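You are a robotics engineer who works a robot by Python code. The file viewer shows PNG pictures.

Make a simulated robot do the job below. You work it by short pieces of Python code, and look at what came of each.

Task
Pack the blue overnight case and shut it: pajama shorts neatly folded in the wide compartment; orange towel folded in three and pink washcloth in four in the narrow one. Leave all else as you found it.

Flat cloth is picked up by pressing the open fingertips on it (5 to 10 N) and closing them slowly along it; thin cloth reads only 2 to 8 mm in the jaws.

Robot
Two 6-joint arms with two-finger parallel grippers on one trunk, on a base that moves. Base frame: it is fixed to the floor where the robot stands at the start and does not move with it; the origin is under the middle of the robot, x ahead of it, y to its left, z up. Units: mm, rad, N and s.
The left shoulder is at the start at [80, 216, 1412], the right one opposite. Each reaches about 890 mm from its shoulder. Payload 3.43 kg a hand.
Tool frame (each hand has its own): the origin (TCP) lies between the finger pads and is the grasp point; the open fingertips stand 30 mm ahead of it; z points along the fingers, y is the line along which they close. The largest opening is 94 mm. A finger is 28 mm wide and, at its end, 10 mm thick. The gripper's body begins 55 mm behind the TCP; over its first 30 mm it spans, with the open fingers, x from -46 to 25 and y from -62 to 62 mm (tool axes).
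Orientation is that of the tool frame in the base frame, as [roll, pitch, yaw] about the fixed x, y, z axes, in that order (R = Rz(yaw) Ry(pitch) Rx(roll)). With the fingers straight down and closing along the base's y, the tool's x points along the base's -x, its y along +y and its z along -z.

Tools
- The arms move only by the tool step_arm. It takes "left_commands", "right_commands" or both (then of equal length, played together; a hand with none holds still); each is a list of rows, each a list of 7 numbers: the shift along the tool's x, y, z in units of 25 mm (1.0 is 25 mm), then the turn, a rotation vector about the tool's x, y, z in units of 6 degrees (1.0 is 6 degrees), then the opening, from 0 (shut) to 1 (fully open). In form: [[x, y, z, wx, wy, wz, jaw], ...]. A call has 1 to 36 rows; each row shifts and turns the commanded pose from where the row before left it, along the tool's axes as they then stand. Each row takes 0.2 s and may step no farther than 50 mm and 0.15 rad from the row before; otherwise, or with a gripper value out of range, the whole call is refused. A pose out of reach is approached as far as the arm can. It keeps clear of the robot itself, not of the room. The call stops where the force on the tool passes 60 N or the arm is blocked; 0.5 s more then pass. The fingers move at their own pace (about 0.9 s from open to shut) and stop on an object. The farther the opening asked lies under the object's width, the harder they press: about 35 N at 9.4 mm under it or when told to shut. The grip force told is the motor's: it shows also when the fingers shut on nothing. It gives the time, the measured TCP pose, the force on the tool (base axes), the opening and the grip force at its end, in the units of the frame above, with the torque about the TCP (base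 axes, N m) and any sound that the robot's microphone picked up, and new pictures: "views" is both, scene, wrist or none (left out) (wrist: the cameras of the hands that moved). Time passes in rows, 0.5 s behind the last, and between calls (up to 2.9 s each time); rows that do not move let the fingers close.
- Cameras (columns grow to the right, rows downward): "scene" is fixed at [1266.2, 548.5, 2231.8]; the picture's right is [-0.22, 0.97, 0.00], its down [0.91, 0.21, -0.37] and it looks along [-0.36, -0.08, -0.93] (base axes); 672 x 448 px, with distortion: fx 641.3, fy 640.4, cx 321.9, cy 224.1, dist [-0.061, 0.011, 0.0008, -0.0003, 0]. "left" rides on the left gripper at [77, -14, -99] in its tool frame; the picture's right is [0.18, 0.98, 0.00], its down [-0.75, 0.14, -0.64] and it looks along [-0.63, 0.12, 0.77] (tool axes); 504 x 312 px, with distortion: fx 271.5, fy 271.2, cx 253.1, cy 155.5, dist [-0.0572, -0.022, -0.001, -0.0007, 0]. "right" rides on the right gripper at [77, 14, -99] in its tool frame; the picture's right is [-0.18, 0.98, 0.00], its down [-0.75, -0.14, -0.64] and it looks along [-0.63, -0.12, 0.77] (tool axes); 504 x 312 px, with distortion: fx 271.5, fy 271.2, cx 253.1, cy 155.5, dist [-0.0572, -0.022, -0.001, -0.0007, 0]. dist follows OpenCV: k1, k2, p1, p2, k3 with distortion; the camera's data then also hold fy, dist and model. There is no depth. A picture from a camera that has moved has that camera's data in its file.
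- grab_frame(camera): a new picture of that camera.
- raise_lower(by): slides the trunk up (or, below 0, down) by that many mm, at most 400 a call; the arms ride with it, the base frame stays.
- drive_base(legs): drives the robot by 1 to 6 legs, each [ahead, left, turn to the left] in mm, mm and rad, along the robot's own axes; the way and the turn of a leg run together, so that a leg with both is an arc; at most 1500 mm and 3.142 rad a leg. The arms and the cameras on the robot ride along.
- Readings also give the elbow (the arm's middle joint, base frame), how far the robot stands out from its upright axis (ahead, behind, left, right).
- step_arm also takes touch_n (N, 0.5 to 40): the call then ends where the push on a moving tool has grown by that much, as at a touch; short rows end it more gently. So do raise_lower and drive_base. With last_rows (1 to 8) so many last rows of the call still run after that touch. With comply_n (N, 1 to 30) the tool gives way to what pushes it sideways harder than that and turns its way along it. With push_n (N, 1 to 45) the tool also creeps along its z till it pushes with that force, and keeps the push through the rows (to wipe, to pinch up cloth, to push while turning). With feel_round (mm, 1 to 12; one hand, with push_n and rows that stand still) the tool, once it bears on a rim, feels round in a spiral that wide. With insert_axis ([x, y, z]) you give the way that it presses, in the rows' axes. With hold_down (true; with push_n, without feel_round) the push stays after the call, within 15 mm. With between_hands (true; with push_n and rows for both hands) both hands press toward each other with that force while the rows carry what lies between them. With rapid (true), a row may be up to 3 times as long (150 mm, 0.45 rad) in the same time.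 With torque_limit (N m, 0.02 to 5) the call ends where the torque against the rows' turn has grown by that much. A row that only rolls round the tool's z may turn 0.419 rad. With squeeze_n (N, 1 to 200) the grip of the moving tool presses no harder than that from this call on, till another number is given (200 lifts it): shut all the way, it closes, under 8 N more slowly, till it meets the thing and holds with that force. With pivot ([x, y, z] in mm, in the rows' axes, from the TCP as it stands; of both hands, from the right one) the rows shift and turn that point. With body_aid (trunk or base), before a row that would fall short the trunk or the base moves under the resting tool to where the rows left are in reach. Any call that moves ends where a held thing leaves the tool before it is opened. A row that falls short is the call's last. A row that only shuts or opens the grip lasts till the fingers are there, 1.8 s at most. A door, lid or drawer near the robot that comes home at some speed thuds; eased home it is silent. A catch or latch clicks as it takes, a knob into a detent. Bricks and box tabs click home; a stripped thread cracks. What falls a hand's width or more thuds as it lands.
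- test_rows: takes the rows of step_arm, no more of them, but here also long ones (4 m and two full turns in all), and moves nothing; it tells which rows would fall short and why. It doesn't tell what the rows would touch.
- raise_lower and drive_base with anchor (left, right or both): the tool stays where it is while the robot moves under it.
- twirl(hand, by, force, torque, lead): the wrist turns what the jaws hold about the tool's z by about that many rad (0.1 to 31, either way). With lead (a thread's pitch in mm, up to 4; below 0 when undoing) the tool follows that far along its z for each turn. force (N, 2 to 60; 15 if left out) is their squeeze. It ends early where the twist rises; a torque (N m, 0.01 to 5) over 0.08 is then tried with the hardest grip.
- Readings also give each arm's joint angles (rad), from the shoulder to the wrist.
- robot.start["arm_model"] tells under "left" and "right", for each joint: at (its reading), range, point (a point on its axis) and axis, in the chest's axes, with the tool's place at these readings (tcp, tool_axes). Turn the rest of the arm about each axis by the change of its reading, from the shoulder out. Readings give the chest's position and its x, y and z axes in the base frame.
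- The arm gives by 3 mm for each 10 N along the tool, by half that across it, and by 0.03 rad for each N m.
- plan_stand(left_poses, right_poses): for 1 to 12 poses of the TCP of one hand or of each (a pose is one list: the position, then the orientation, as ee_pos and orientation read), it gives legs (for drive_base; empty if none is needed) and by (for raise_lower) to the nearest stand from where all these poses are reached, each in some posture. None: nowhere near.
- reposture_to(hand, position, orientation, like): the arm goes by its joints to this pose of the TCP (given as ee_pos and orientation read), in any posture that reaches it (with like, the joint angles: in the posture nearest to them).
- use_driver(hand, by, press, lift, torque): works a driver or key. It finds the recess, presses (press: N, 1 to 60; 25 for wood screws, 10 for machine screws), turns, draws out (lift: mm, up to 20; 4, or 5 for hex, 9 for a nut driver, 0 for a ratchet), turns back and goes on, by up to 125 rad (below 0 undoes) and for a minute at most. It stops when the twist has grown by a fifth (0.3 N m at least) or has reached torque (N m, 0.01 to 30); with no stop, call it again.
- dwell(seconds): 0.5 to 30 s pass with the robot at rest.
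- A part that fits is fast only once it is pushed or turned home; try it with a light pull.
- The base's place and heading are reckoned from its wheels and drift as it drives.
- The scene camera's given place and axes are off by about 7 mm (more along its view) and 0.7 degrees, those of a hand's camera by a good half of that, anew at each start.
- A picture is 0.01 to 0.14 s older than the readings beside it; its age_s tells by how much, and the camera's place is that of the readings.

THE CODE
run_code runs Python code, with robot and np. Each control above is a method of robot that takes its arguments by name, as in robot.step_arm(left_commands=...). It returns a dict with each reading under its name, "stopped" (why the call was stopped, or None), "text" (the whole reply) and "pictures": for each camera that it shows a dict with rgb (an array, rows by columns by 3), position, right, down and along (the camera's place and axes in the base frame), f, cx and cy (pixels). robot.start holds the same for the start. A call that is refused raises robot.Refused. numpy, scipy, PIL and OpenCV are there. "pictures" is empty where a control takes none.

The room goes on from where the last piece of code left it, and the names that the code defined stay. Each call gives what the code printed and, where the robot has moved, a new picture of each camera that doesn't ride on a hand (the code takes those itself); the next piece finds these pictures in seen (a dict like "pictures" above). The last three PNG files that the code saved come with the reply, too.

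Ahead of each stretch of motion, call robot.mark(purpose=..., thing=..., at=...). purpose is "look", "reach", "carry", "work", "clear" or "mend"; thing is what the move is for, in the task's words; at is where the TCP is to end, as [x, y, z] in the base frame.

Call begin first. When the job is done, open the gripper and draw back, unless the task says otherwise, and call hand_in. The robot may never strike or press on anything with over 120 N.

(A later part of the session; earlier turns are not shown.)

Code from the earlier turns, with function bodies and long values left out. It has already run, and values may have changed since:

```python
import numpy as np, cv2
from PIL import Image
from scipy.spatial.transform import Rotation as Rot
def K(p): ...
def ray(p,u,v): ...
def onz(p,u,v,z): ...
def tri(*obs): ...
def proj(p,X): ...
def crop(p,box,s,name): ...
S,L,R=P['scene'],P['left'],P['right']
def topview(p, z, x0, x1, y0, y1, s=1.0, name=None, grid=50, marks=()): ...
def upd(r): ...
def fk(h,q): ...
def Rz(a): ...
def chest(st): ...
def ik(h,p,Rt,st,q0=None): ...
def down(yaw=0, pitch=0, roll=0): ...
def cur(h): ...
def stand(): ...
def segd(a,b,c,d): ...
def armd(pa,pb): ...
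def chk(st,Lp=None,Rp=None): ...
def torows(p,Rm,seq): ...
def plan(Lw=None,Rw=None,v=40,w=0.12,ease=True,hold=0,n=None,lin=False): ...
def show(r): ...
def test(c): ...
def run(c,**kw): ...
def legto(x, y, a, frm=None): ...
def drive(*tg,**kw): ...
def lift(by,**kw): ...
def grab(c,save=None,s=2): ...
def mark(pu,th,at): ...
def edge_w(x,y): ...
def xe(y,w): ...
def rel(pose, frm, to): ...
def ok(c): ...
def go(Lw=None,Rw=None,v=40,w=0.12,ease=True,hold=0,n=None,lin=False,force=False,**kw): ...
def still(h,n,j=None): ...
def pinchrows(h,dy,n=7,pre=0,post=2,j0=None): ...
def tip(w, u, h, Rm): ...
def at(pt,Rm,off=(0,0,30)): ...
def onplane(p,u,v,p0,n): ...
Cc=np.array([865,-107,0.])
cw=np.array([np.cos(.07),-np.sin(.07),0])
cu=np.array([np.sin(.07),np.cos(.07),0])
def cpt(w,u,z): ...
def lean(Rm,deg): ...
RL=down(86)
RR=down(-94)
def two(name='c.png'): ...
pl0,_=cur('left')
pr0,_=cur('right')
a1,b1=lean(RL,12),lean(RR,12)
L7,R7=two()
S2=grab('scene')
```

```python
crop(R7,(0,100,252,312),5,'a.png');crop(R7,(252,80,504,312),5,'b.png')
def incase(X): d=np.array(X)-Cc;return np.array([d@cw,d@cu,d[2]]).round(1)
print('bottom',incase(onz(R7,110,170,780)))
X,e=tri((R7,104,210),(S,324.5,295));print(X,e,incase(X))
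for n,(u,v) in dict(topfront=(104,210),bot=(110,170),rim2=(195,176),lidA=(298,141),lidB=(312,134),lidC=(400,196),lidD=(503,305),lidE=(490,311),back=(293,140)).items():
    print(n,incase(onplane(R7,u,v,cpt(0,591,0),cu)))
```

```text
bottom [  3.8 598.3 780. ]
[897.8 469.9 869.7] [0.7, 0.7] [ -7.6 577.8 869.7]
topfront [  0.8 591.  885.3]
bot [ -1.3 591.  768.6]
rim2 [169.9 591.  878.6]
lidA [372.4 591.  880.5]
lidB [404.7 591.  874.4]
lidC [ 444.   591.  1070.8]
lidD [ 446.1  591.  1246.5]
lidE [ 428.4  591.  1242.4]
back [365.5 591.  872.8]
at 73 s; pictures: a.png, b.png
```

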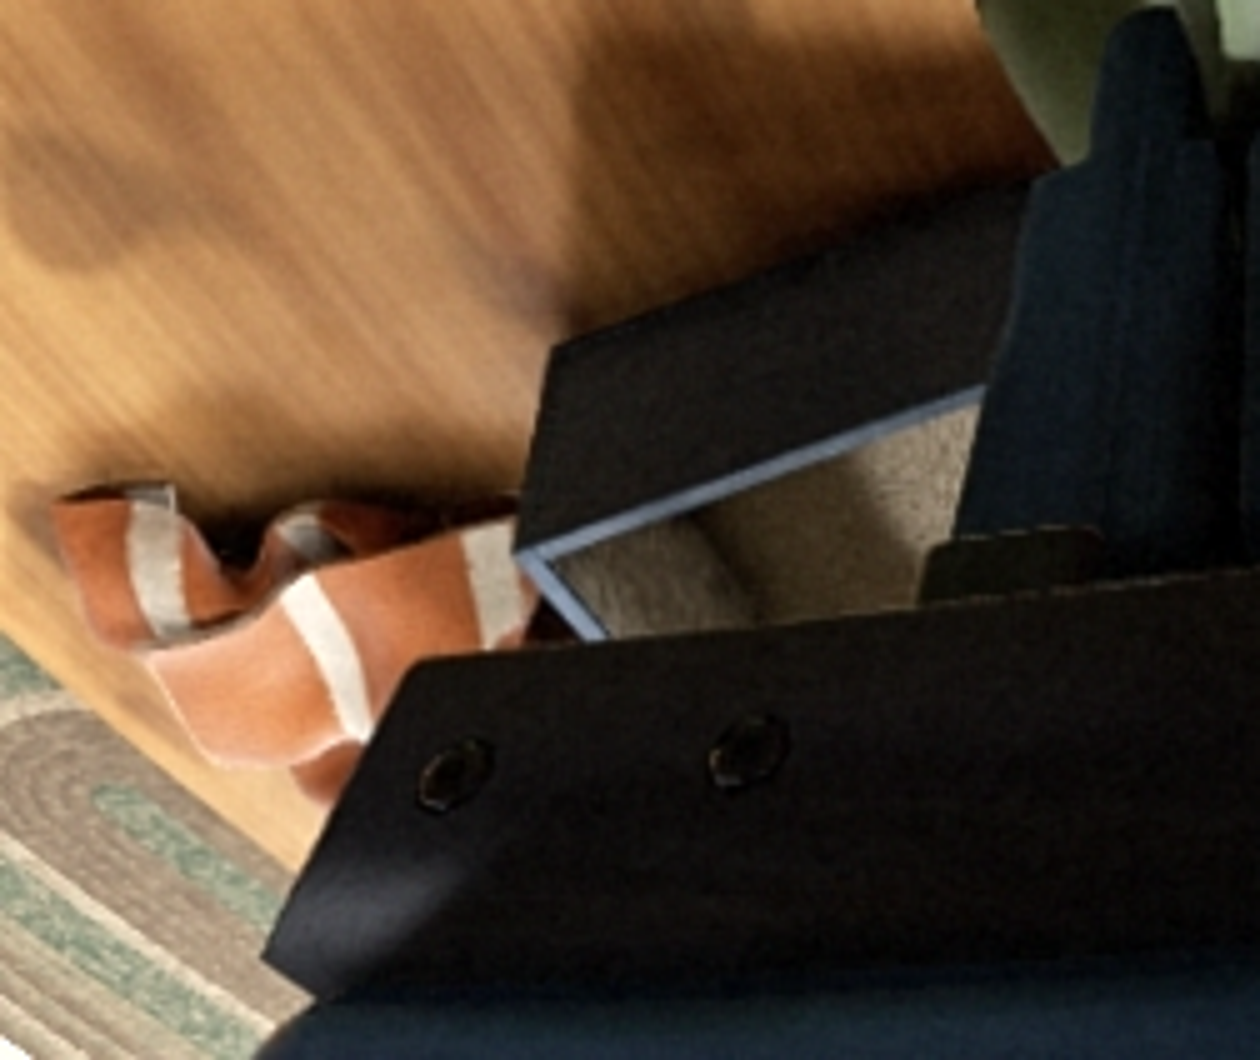

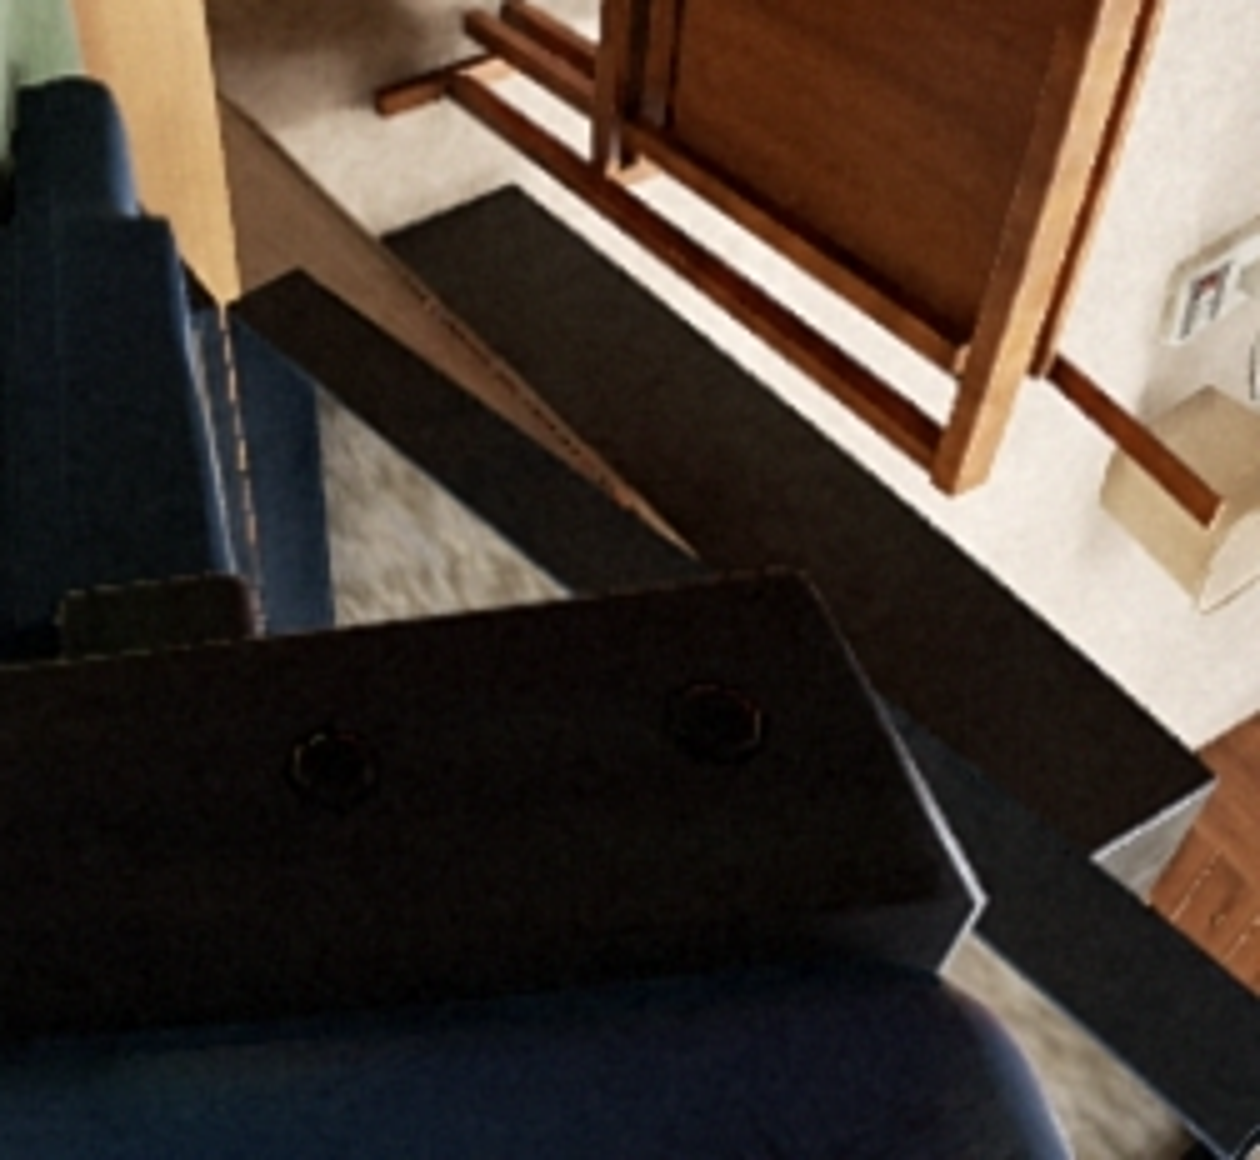

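```python
s0=stand()
mark('carry','pajama shorts',cpt(95,325,835))
tg=np.array([s0[0],s0[1],0])-cu*495+cw*10
drive((tg[0],tg[1],-4))
print(incase(cur('left')[0]),incase(cur('right')[0]))
L7,R7=two()
S2=grab('scene');crop(S2,(100,220,400,448),4,'a.png')
```

```text
left: [1152.2, 429.2, 1165.0] o[-2.841, 0.009, -1.653] F[0.2, -0.2, 0.1] w7.8 g19.1
right: [1135.4, 210.8, 1165.6] o[2.843, -0.005, 1.489] F[-0.5, 1.4, -2.0] w7.2 g12.5
stand [432.7, 342.3, -0.067] chest z 1429.6 t 76.8 stopped: None
[ 249.  555. 1165.] [ 247.5  335.9 1165.6]
at 77 s; pictures: scene, c.png, a.png
```

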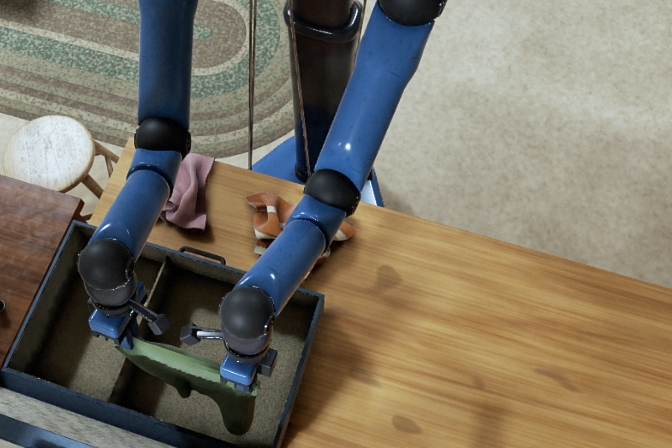

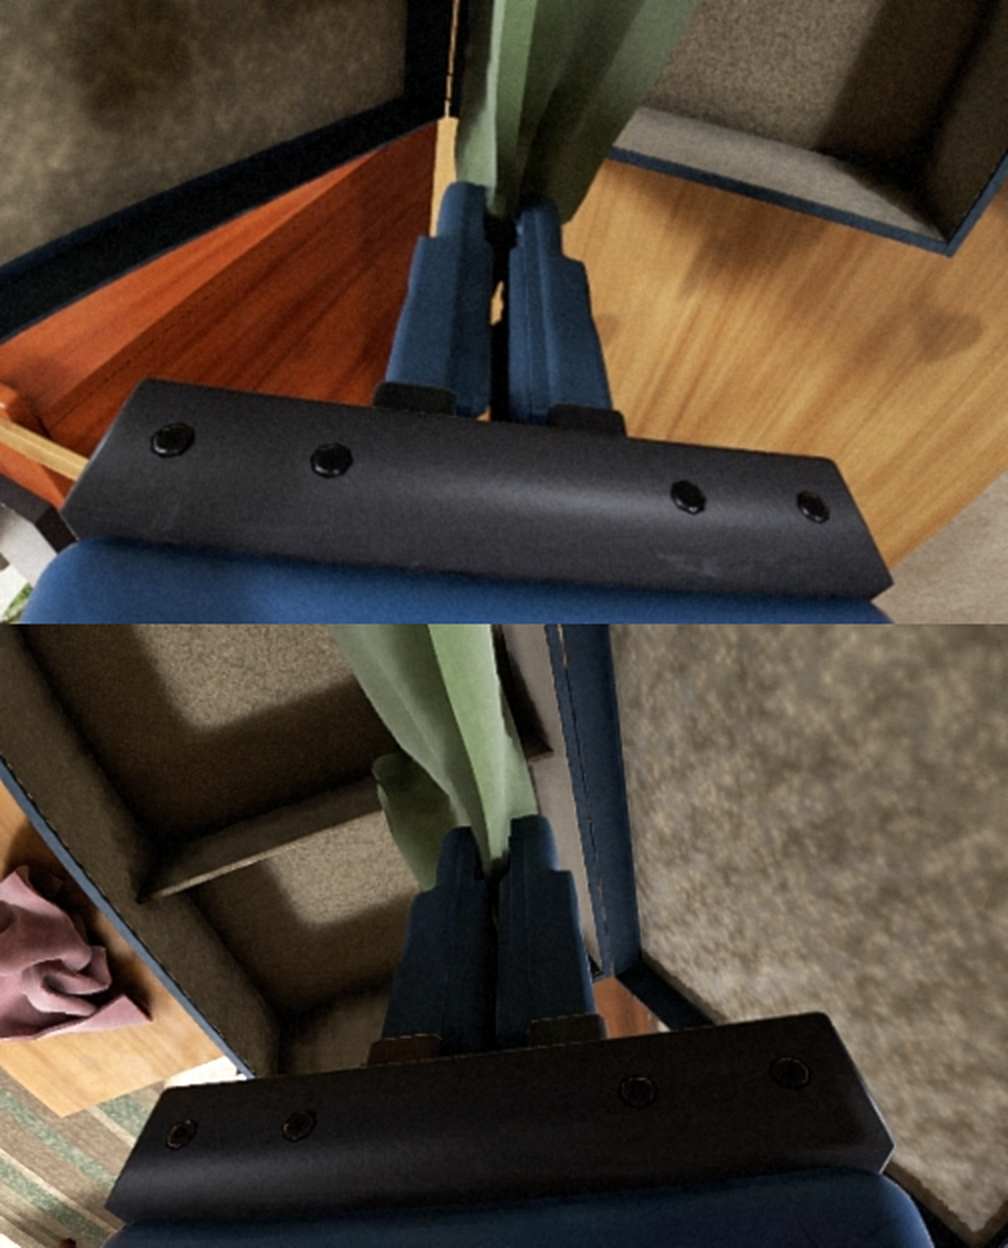

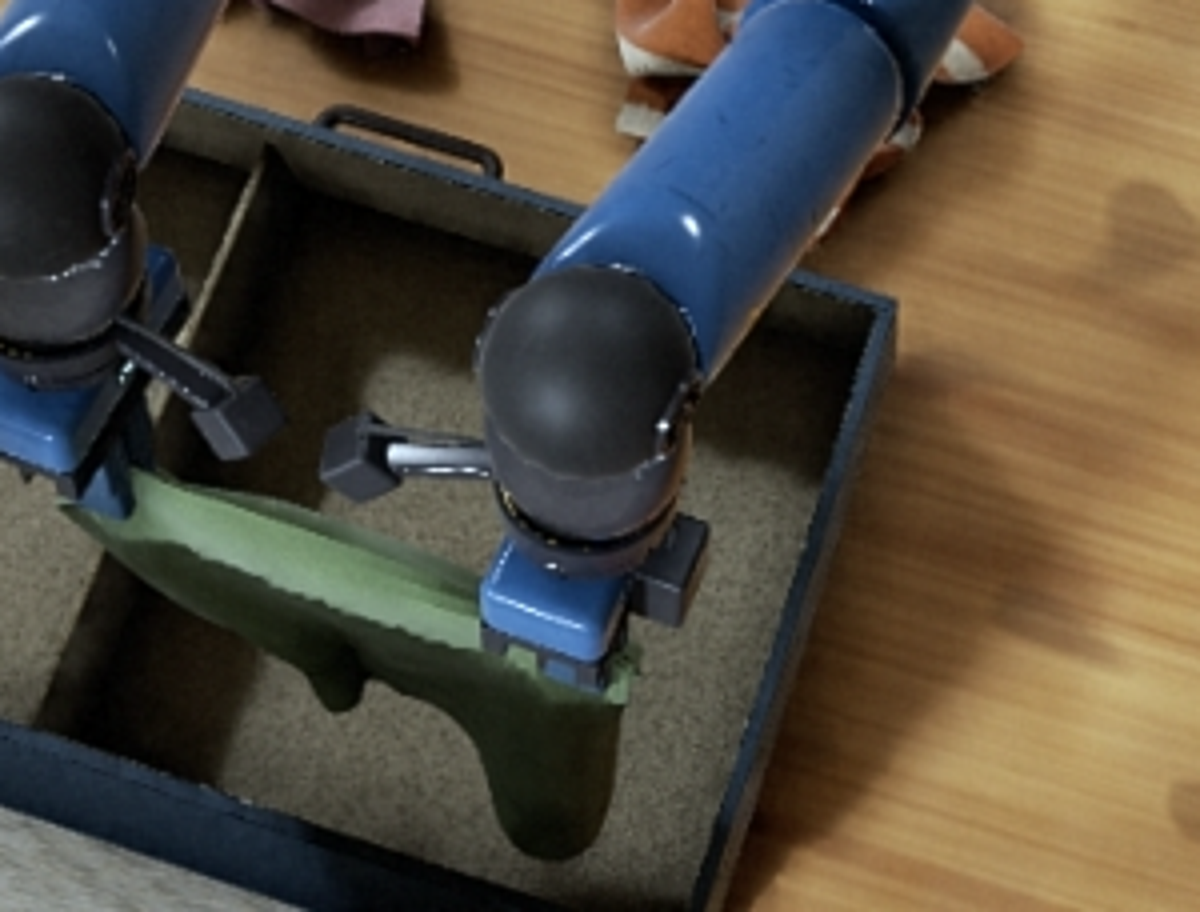

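```python
for z in (885,892):
    print(z,'FLouter',incase(onz(L7,474.5,127.5,z)),'leftwall',incase(onz(L7,305,79,z)),'hinge',incase(onz(L7,221,59,z)),'front rim',incase(onz(L7,503,108,z)))
    print('   FR',incase(onz(R7,123.5,227,z)),'rim',incase(onz(R7,0,78,z)),incase(onz(R7,0,66,z)),'BR',incase(onz(R7,300,178,z)),'backin',incase(onz(R7,273,0,z)))
for z in (865,875,885): print(z,'div',incase(onz(R7,69,138,z)),incase(onz(R7,275,63,z)),incase(onz(S,167,256,z)),incase(onz(S,109,402,z)))
print('floor',[incase(onz(R7,74,117,z)) for z in (785,795)],[incase(onz(L7,465,95,z)) for z in (785,795)])
print([incase(onz(S,u,v,890)) for u,v in [(74,220.5),(324.5,295),(1,369),(278,448)]])
print('hem corner',incase(onz(R7,189,68,920)),'scene waist', incase(onz(S2,238,434,920)),incase(onz(S2,185,397,920)))
```

```text
885 FLouter [  2.3 621.1 885. ] leftwall [245.  627.7 885. ] hinge [373.9 633.9 885. ] front rim [-15.1 582.5 885. ]
   FR [ 11.8  45.8 885. ] rim [  3.  357.2 885. ] [ 12.  370.3 885. ] BR [368.8   4.8 885. ] backin [364.3 343.6 885. ]
892 FLouter [  6.5 618.4 892. ] leftwall [244.7 624.9 892. ] hinge [371.3 631.  892. ] front rim [-10.5 580.6 892. ]
   FR [ 15.9  52.5 892. ] rim [  7.3 358.2 892. ] [ 16.1 371.1 892. ] BR [366.4  12.4 892. ] backin [361.9 344.9 892. ]
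865 div [ 23.3 240.3 865. ] [359.4 250.6 865. ] [  9.  210.9 865. ] [344.8 214.8 865. ]
875 div [ 28.5 244.7 875. ] [356.3 254.7 875. ] [ 11.5 214.3 875. ] [344.8 218.2 875. ]
885 div [ 33.8 249.  885. ] [353.2 258.8 885. ] [ 14.1 217.7 885. ] [344.9 221.6 885. ]
floor [array([ 11.5, 239.3, 785. ]), array([ 16.1, 242.9, 795. ])] [array([-10.7, 612. , 785. ]), array([ -5.6, 609.2, 795. ])]
[array([ -1.5, -17.1, 890. ]), array([ -1.6, 579.1, 890. ]), array([352.3, -23. , 890. ]), array([326.9, 582.3, 890. ])]
hem corner [230.4 301.2 920. ] scene waist [325.7 501.3 920. ] [290.1 376.1 920. ]
at 77 s; pictures: none, as the robot has not moved
```

```python
def side(Rm,deg): return Rot.from_rotvec(cw*np.radians(deg)).as_matrix()@Rm  # fingers lean to the left
def lay(path,uL,uR):
    Lw=[];Rw=[]
    for w,z,ln,sd in path:
        a,b=side(lean(RL,ln),sd),side(lean(RR,ln),sd)
        Lw.append((at(cpt(w,uL,z),a),a));Rw.append((at(cpt(w,uR,z),b),b))
    return Lw,Rw
Lw,Rw=lay([(285,1075,19,1),(310,1025,20,2),(272,980,16,3),(205,920,10,4)],555,335)
go(Lw,Rw,v=20)
L7,R7=two()
S2=grab('scene');crop(S2,(60,220,360,448),4,'a.png')
```

```text
left: [1102.8, 430.9, 949.6] o[-2.969, 0.068, -1.639] F[1.1, -1.0, 0.7] w7.8 g19.1
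right: [1087.4, 212.8, 949.8] o[2.962, -0.068, 1.497] F[-2.2, 0.1, -2.3] w7.2 g12.2
stand [432.7, 342.5, -0.067] chest z 1429.6 t 81.1 stopped: None
  | left joints allow a turn about the tool's z of: [4.712, -1.222]
  | right joints allow a turn about the tool's z of: [1.222, -4.712]
at 81 s; pictures: scene, c.png, a.png
```

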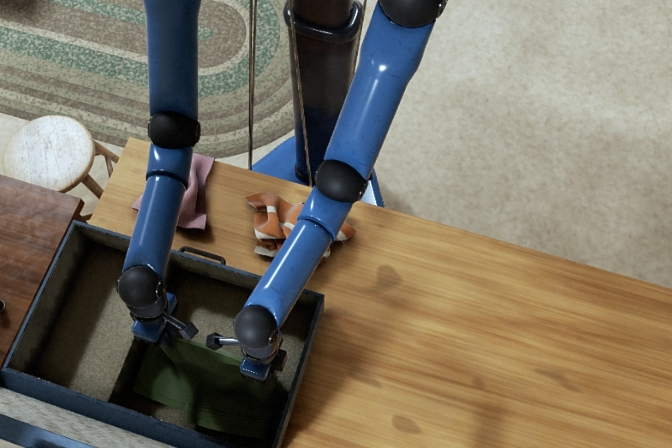

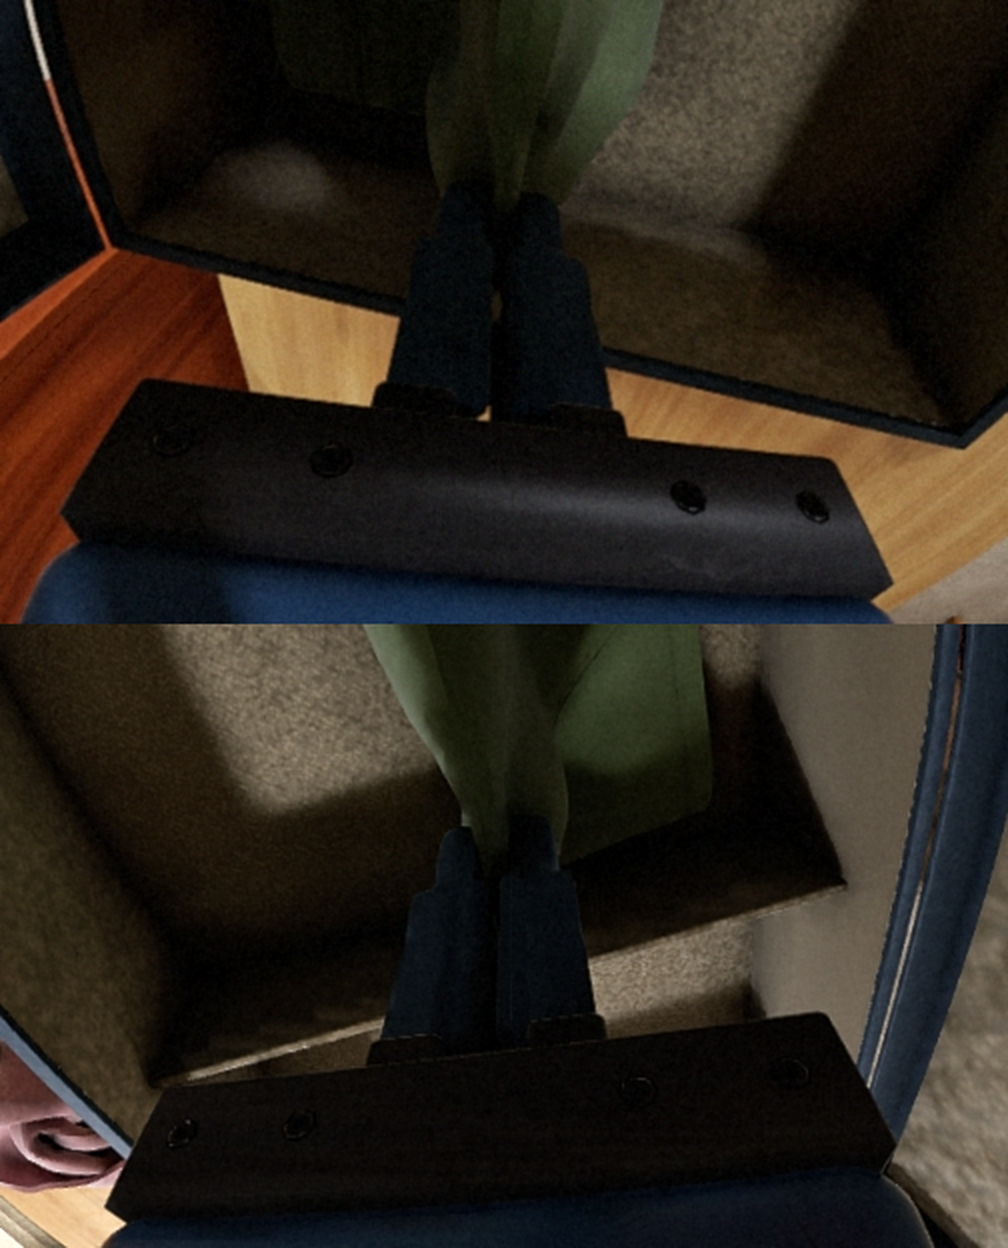

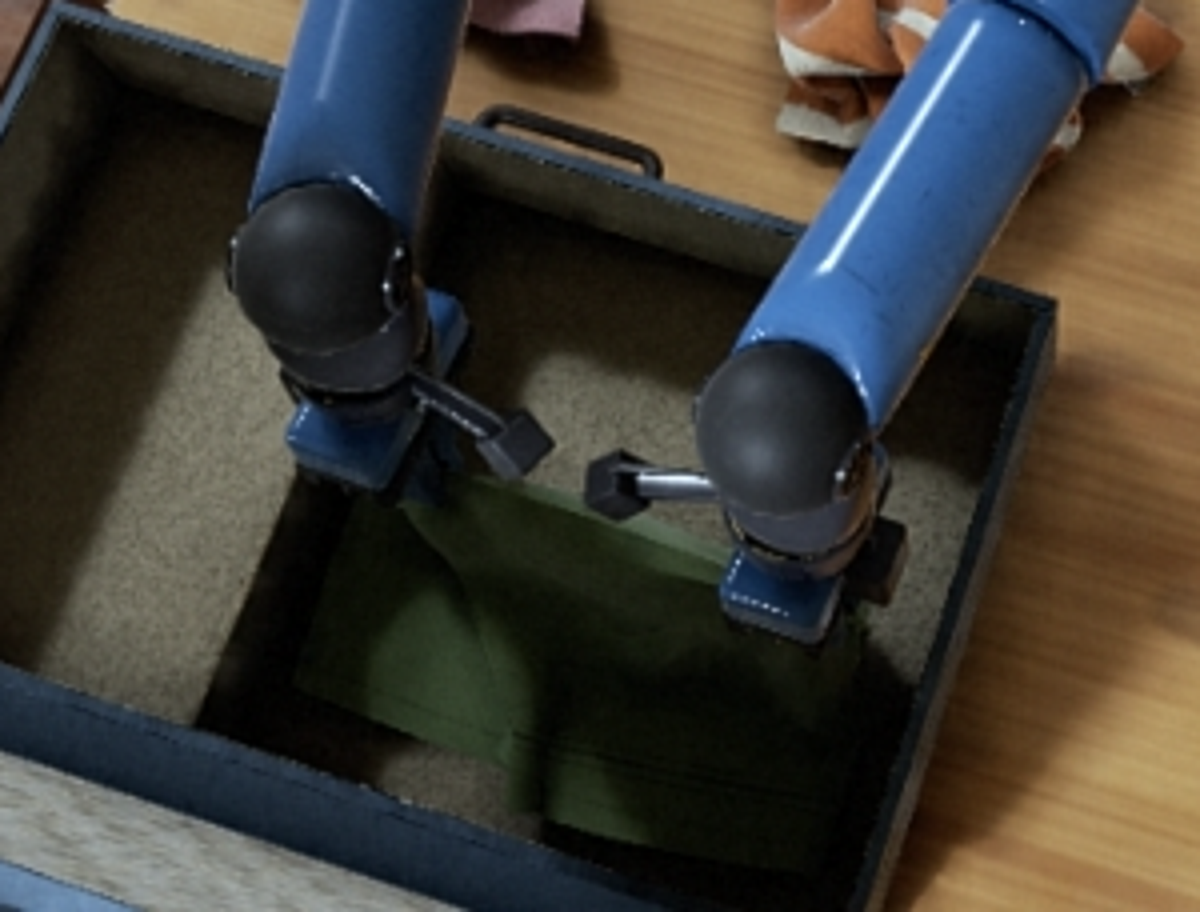

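```python
Lw,Rw=lay([(145,866,3,4),(95,820,-3,4)],555,335)
go(Lw,Rw,v=16)
L7,R7=two()
def bright(p,g=0.6):
    q=dict(p);q['rgb']=(255*(p['rgb']/255.)**g).astype(np.uint8);return q
S2=grab('scene');crop(bright(S2),(60,220,360,448),4,'a.png')
```

```text
left: [1000.6, 438.6, 849.9] o[3.096, 0.068, -1.644] F[1.2, -2.1, 0.5] w8.0 g19.9
right: [984.3, 217.8, 850.7] o[-3.084, -0.075, 1.505] F[0.0, 1.5, 0.4] w7.0 g12.5
stand [432.7, 342.5, -0.067] chest z 1429.6 t 83.9 stopped: None
  | left joints allow a turn about the tool's z of: [4.712, -1.222]
  | right joints allow a turn about the tool's z of: [1.222, -4.712]
at 84 s; pictures: scene, c.png, a.png
```

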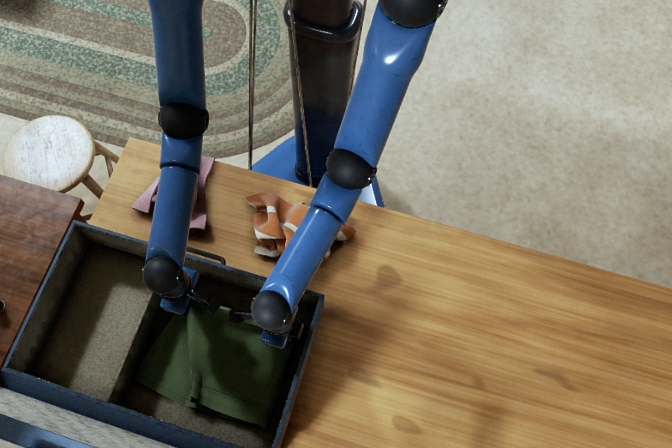

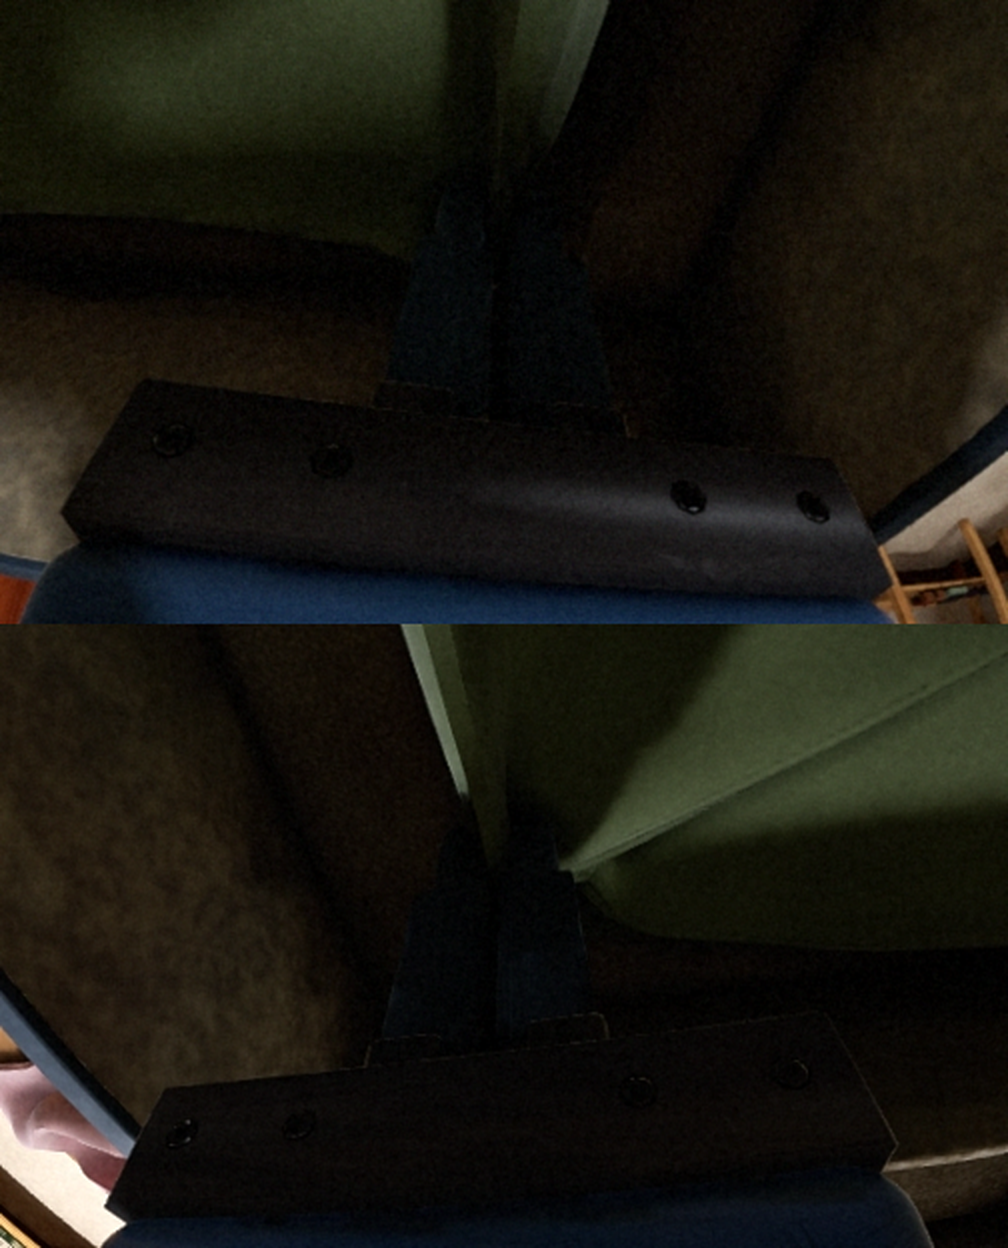

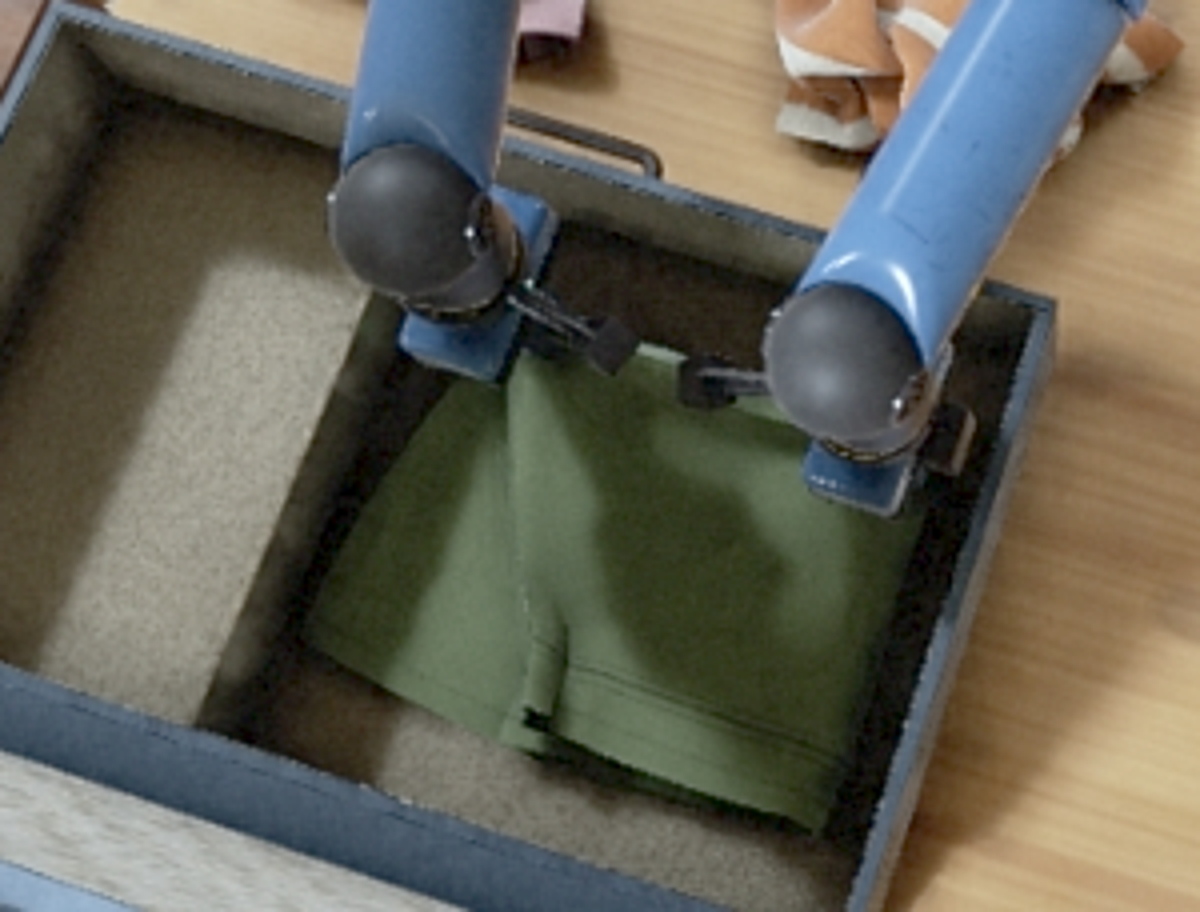

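```python
mark('clear','pajama shorts',cpt(110,335,960))
Lw,Rw=lay([(80,821,-3,4),(74,824,-3,4),(80,880,0,3),(110,930,4,1)],555,335)
Lw=[x+(.32,) for x in Lw];Rw=[x+(.32,) for x in Rw]
go(Lw[:2],Rw[:2],n=4,ease=False)
go(Lw[2:],Rw[2:],v=30)
L7,R7=two()
S2=grab('scene');crop(bright(S2),(60,220,360,448),4,'a.png')
```

```text
left: [979.0, 439.5, 854.0] o[3.086, 0.07, -1.639] F[3.0, 2.2, 0.4] w30.2 g0.0
right: [964.1, 220.5, 853.1] o[-3.087, -0.068, 1.504] F[-0.6, -0.8, 0.1] w30.0 g0.1
stand [432.7, 342.5, -0.067] chest z 1429.6 t 85.9 stopped: None
  | left joints allow a turn about the tool's z of: [4.712, -1.222]
  | right joints allow a turn about the tool's z of: [1.047, -4.712]
left: [1011.8, 438.6, 959.3] o[-3.072, 0.019, -1.641] F[-0.4, 1.3, 0.3] w30.2 g0.0
right: [996.0, 218.8, 960.2] o[3.075, -0.014, 1.503] F[-1.5, 0.2, -2.6] w30.0 g0.0
stand [432.7, 342.5, -0.067] chest z 1429.6 t 87.7 stopped: None
  | left joints allow a turn about the tool's z of: [4.712, -1.222]
  | right joints allow a turn about the tool's z of: [1.047, -4.712]
at 88 s; pictures: scene, c.png, a.png
```

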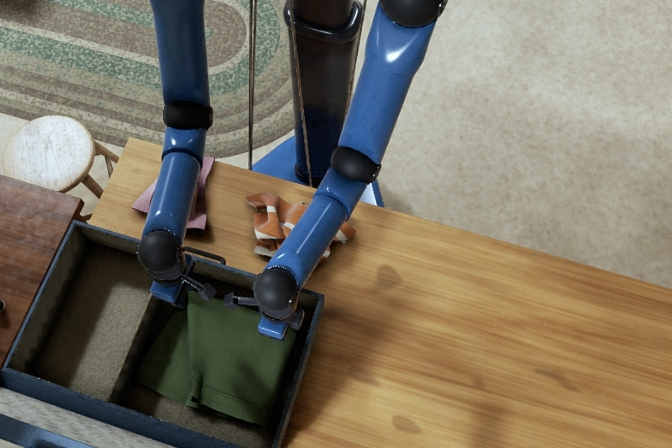

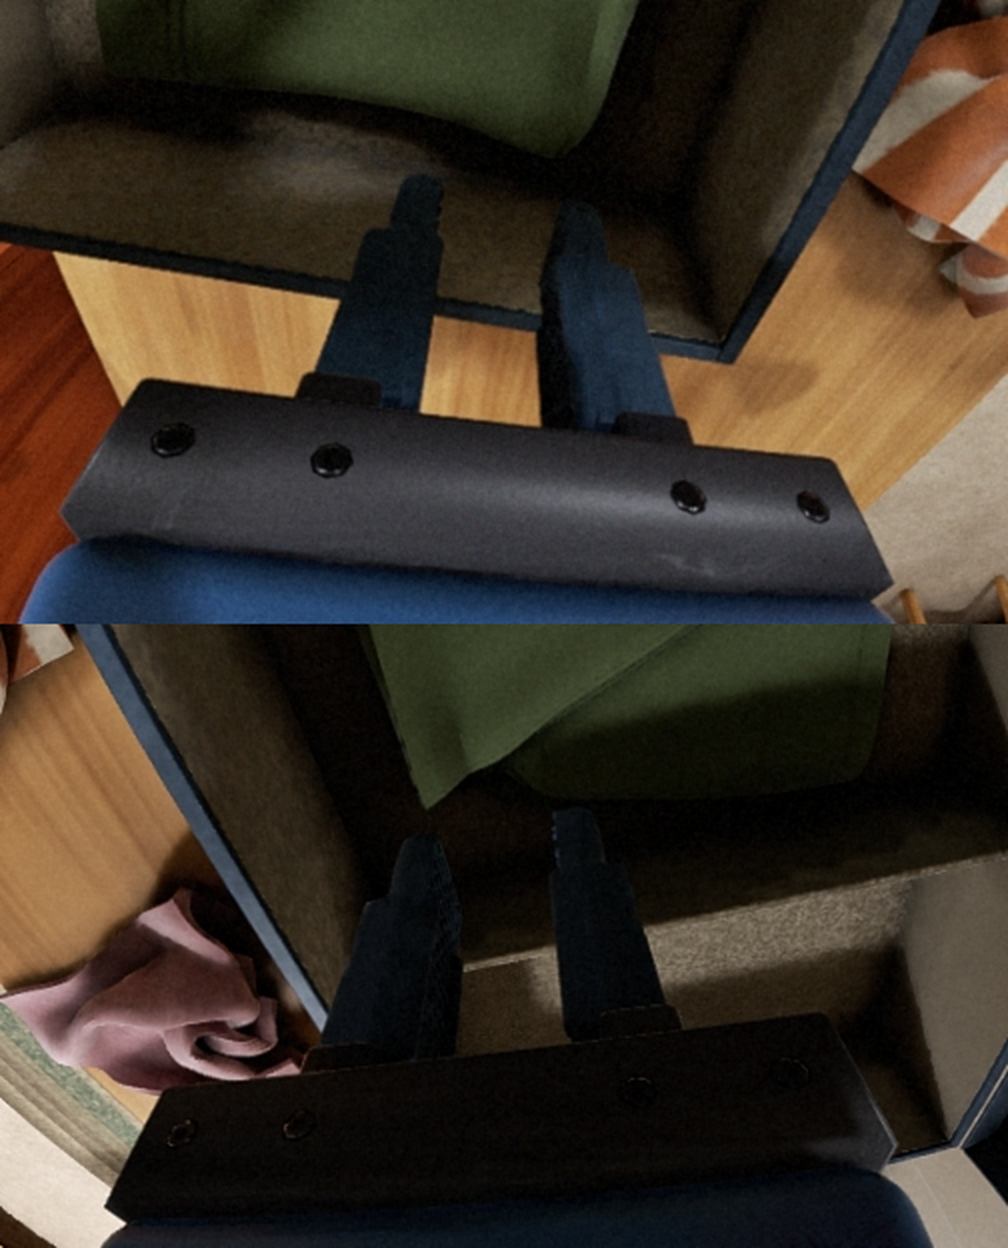

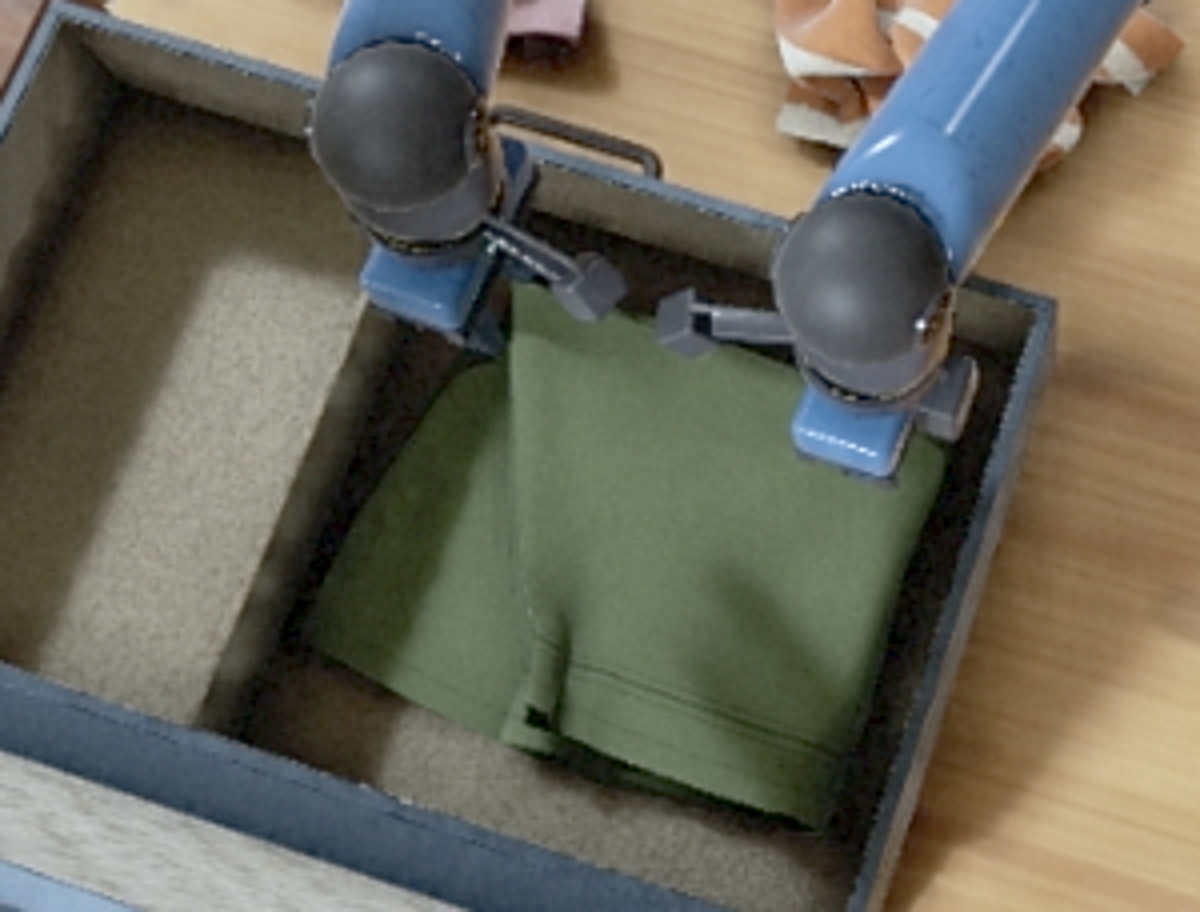

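```python
for nm,a,b in (('near right',(R7,214,91.5),(188.3,290.5)),('hem',(R7,431,77),(136.3,381.3)),('waistL',(L7,51.5,37.5),(265.5,427.5))):
    for z in (795,810): print(nm,z,incase(onz(*a,z)),incase(onz(S2,*b,z)))
print('rim',incase(onz(L7,366,182,890)),incase(onz(S2,324.5,295,890)))
print('curl',incase(onz(S2,199,393,815)),incase(onz(S2,191,391,815)),incase(onz(S2,197,401,815)))
R7b=onz
crop(bright(S2,.5),(160,350,240,420),12,'a.png')
```

```text
near right 795 [ 69.3 292.8 795. ] [ 55.6 266.2 795. ]
near right 810 [ 71.9 299.3 810. ] [ 58.7 270.6 810. ]
hem 795 [306.4 260.8 795. ] [284.6 231.1 795. ]
hem 810 [295.7 269.1 810. ] [285.3 235.8 810. ]
waistL 795 [325. 592. 795.] [292.8 536.2 795. ]
waistL 810 [313.  585.4 810. ] [293.4 537.7 810. ]
rim [  1.9 623.7 890. ] [ -1.6 579.1 890. ]
curl [268.  377.6 815. ] [269.2 359.4 815. ] [285.2 379.4 815. ]
at 88 s; pictures: a.png
```

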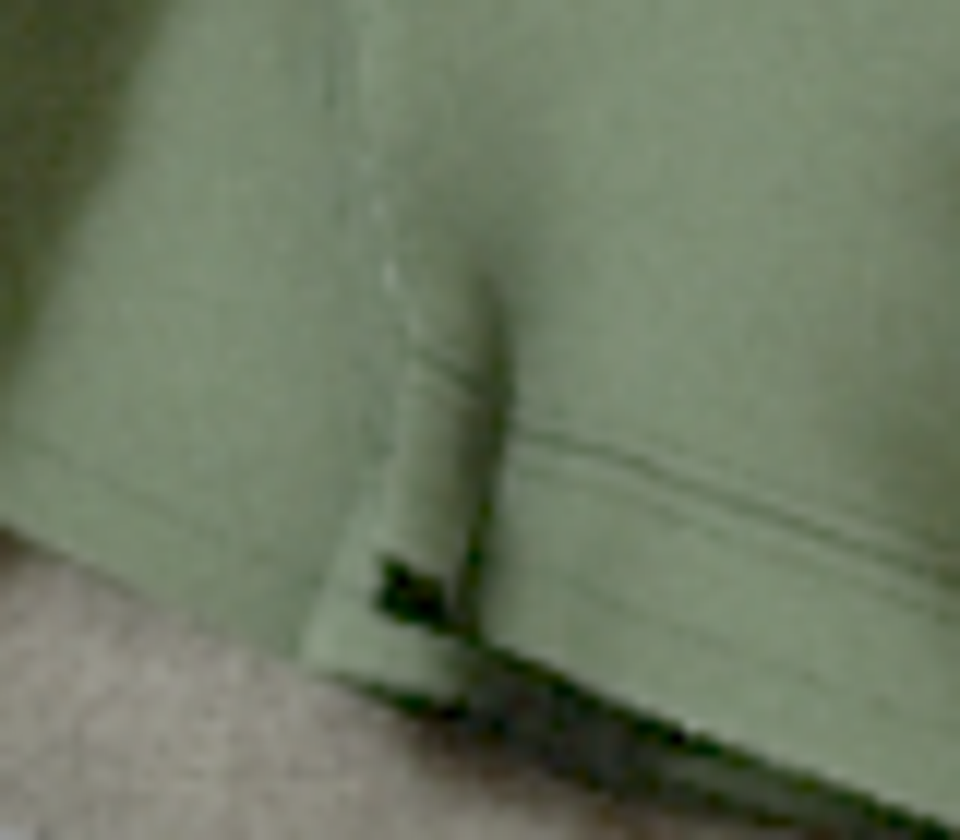

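```python
crop(L,(150,70,350,230),6,'a.png')
crop(S,(235,180,365,290),9,'b.png')
S0=dict(S);S0['position']=np.array(S['position'])+[-6,14,0]
print('C1',tri((S0,245.8,197.8),(L,169,105)))
print('C2',tri((S0,334.5,222.5),(L,327,167)))
print('stripe at edge',tri((S0,323.5,248),(L,312,197)))
print('stripe mid',tri((S0,271,209),(L,226,152)))
print('edge mid',tri((S0,301,203),(L,268,121)))
print('edge top',tri((S0,265,193),(L,205,93.5)))
# finger check of hand cameras
for h,p in (('left',L),('right',R)):
    pp=np.array(robot.start[h+'_ee_pos']);Rm=Rot.from_euler('xyz',robot.start[h+'_orientation']).as_matrix()
    print(h,[ (2*proj(p,pp+Rm@np.array([x,y,30.]))[0]).round() for y in(-47,47) for x in (14,-14)])
```

```text
C1 (array([669.4, 231.6, 780.2]), [1.1, 1.1])
C2 (array([702.8, 458.4, 817.9]), [6.5, 6.5])
stripe at edge (array([768.4, 452.5, 817.6]), [0.6, 0.6])
stripe mid (array([701. , 310.6, 821.7]), [1.8, 1.8])
edge mid (array([660. , 365.9, 794.1]), [5.8, 5.8])
edge top (array([645.5, 275.5, 778.6]), [0.0, 0.0])
left [array([335., 153.]), array([336., 245.]), array([688., 213.]), array([652., 293.])]
right [array([326., 208.]), array([362., 288.]), array([677., 147.]), array([676., 239.])]
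at 88 s; pictures: a.png, b.png
```

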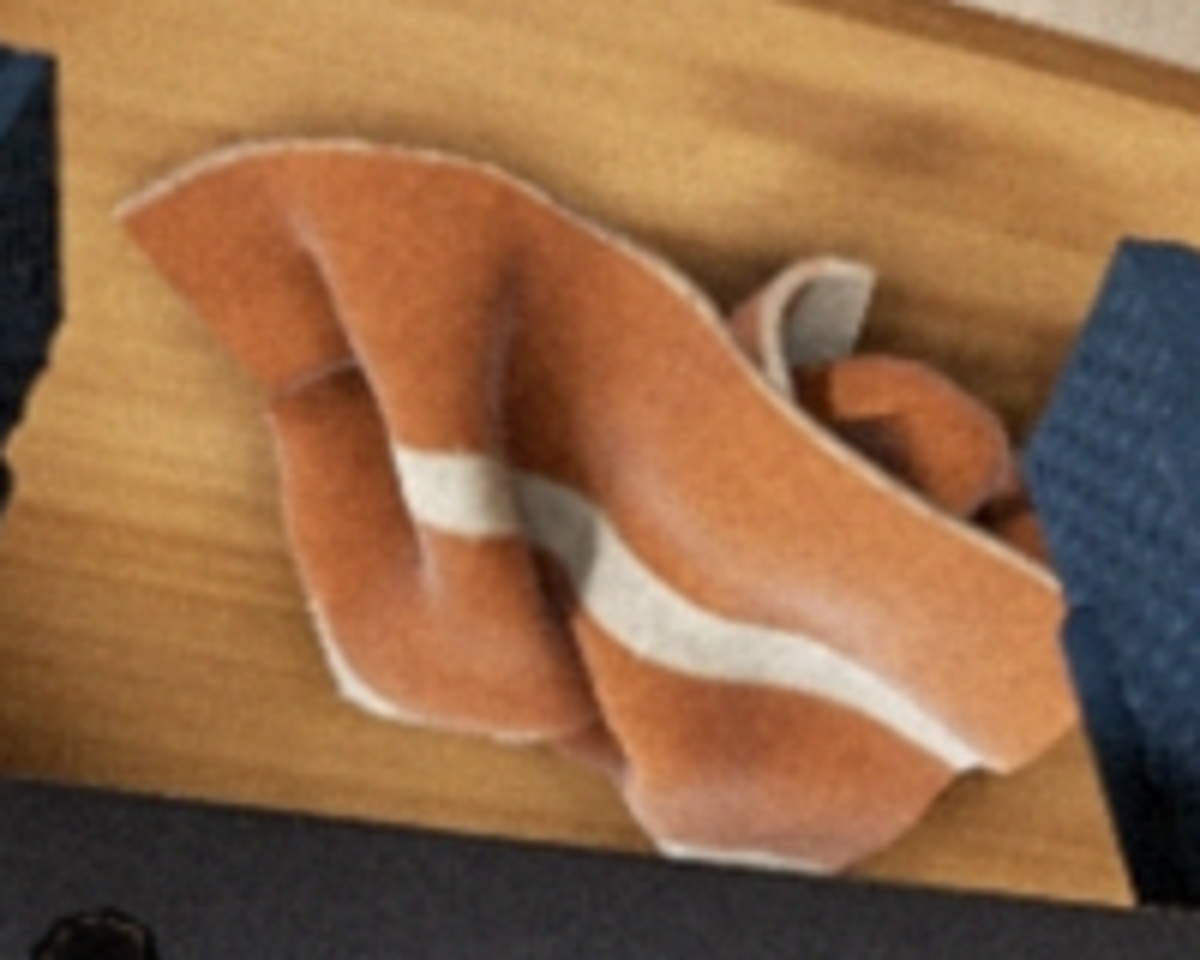

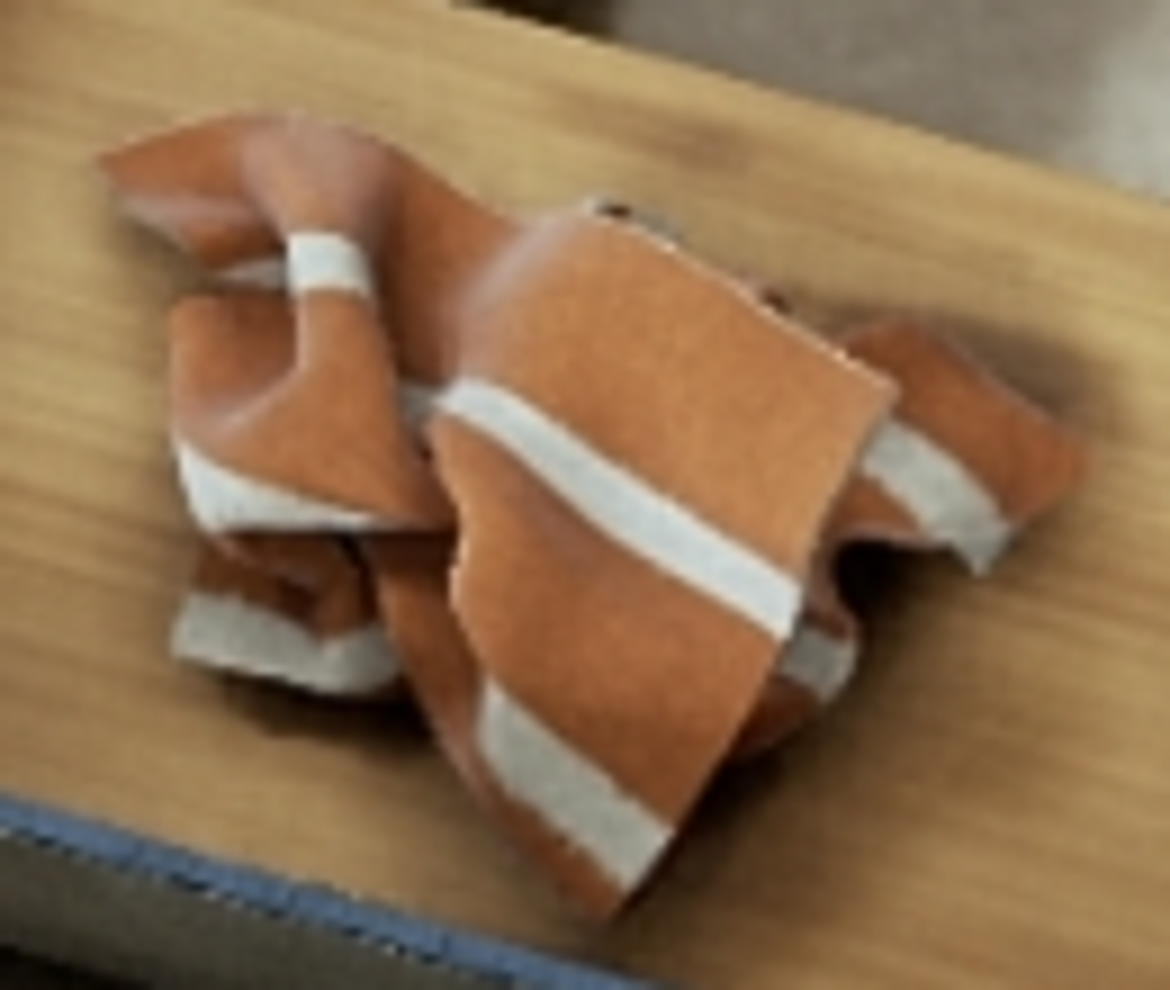

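```python
def zoomset(p,pts,name,r=14,s=10):
    ims=[]
    for u,v in pts:
        u,v=int(u),int(v);im=bright(p,.6)['rgb'][v-r:v+r,u-r:u+r]
        im=cv2.resize(im,None,fx=s,fy=s,interpolation=cv2.INTER_CUBIC).copy()
        for k in range(0,2*r,4):
            cv2.line(im,(k*s+s//2,0),(k*s+s//2,6),(255,255,0),1);cv2.putText(im,str(u-r+k),(k*s,16),0,.3,(255,255,0),1)
            cv2.line(im,(0,k*s+s//2),(6,k*s+s//2),(255,255,0),1);cv2.putText(im,str(v-r+k),(8,k*s+8),0,.3,(255,255,0),1)
        ims.append(im)
    return np.hstack(ims)
a=zoomset(L,[(159,79),(160,123),(337,110),(321,145)],'');b=zoomset(R,[(164,114),(181,150),(337,83),(338,127)],'')
Image.fromarray(np.vstack([a,b])).save('a.png')
```

```text
at 88 s; pictures: a.png
```

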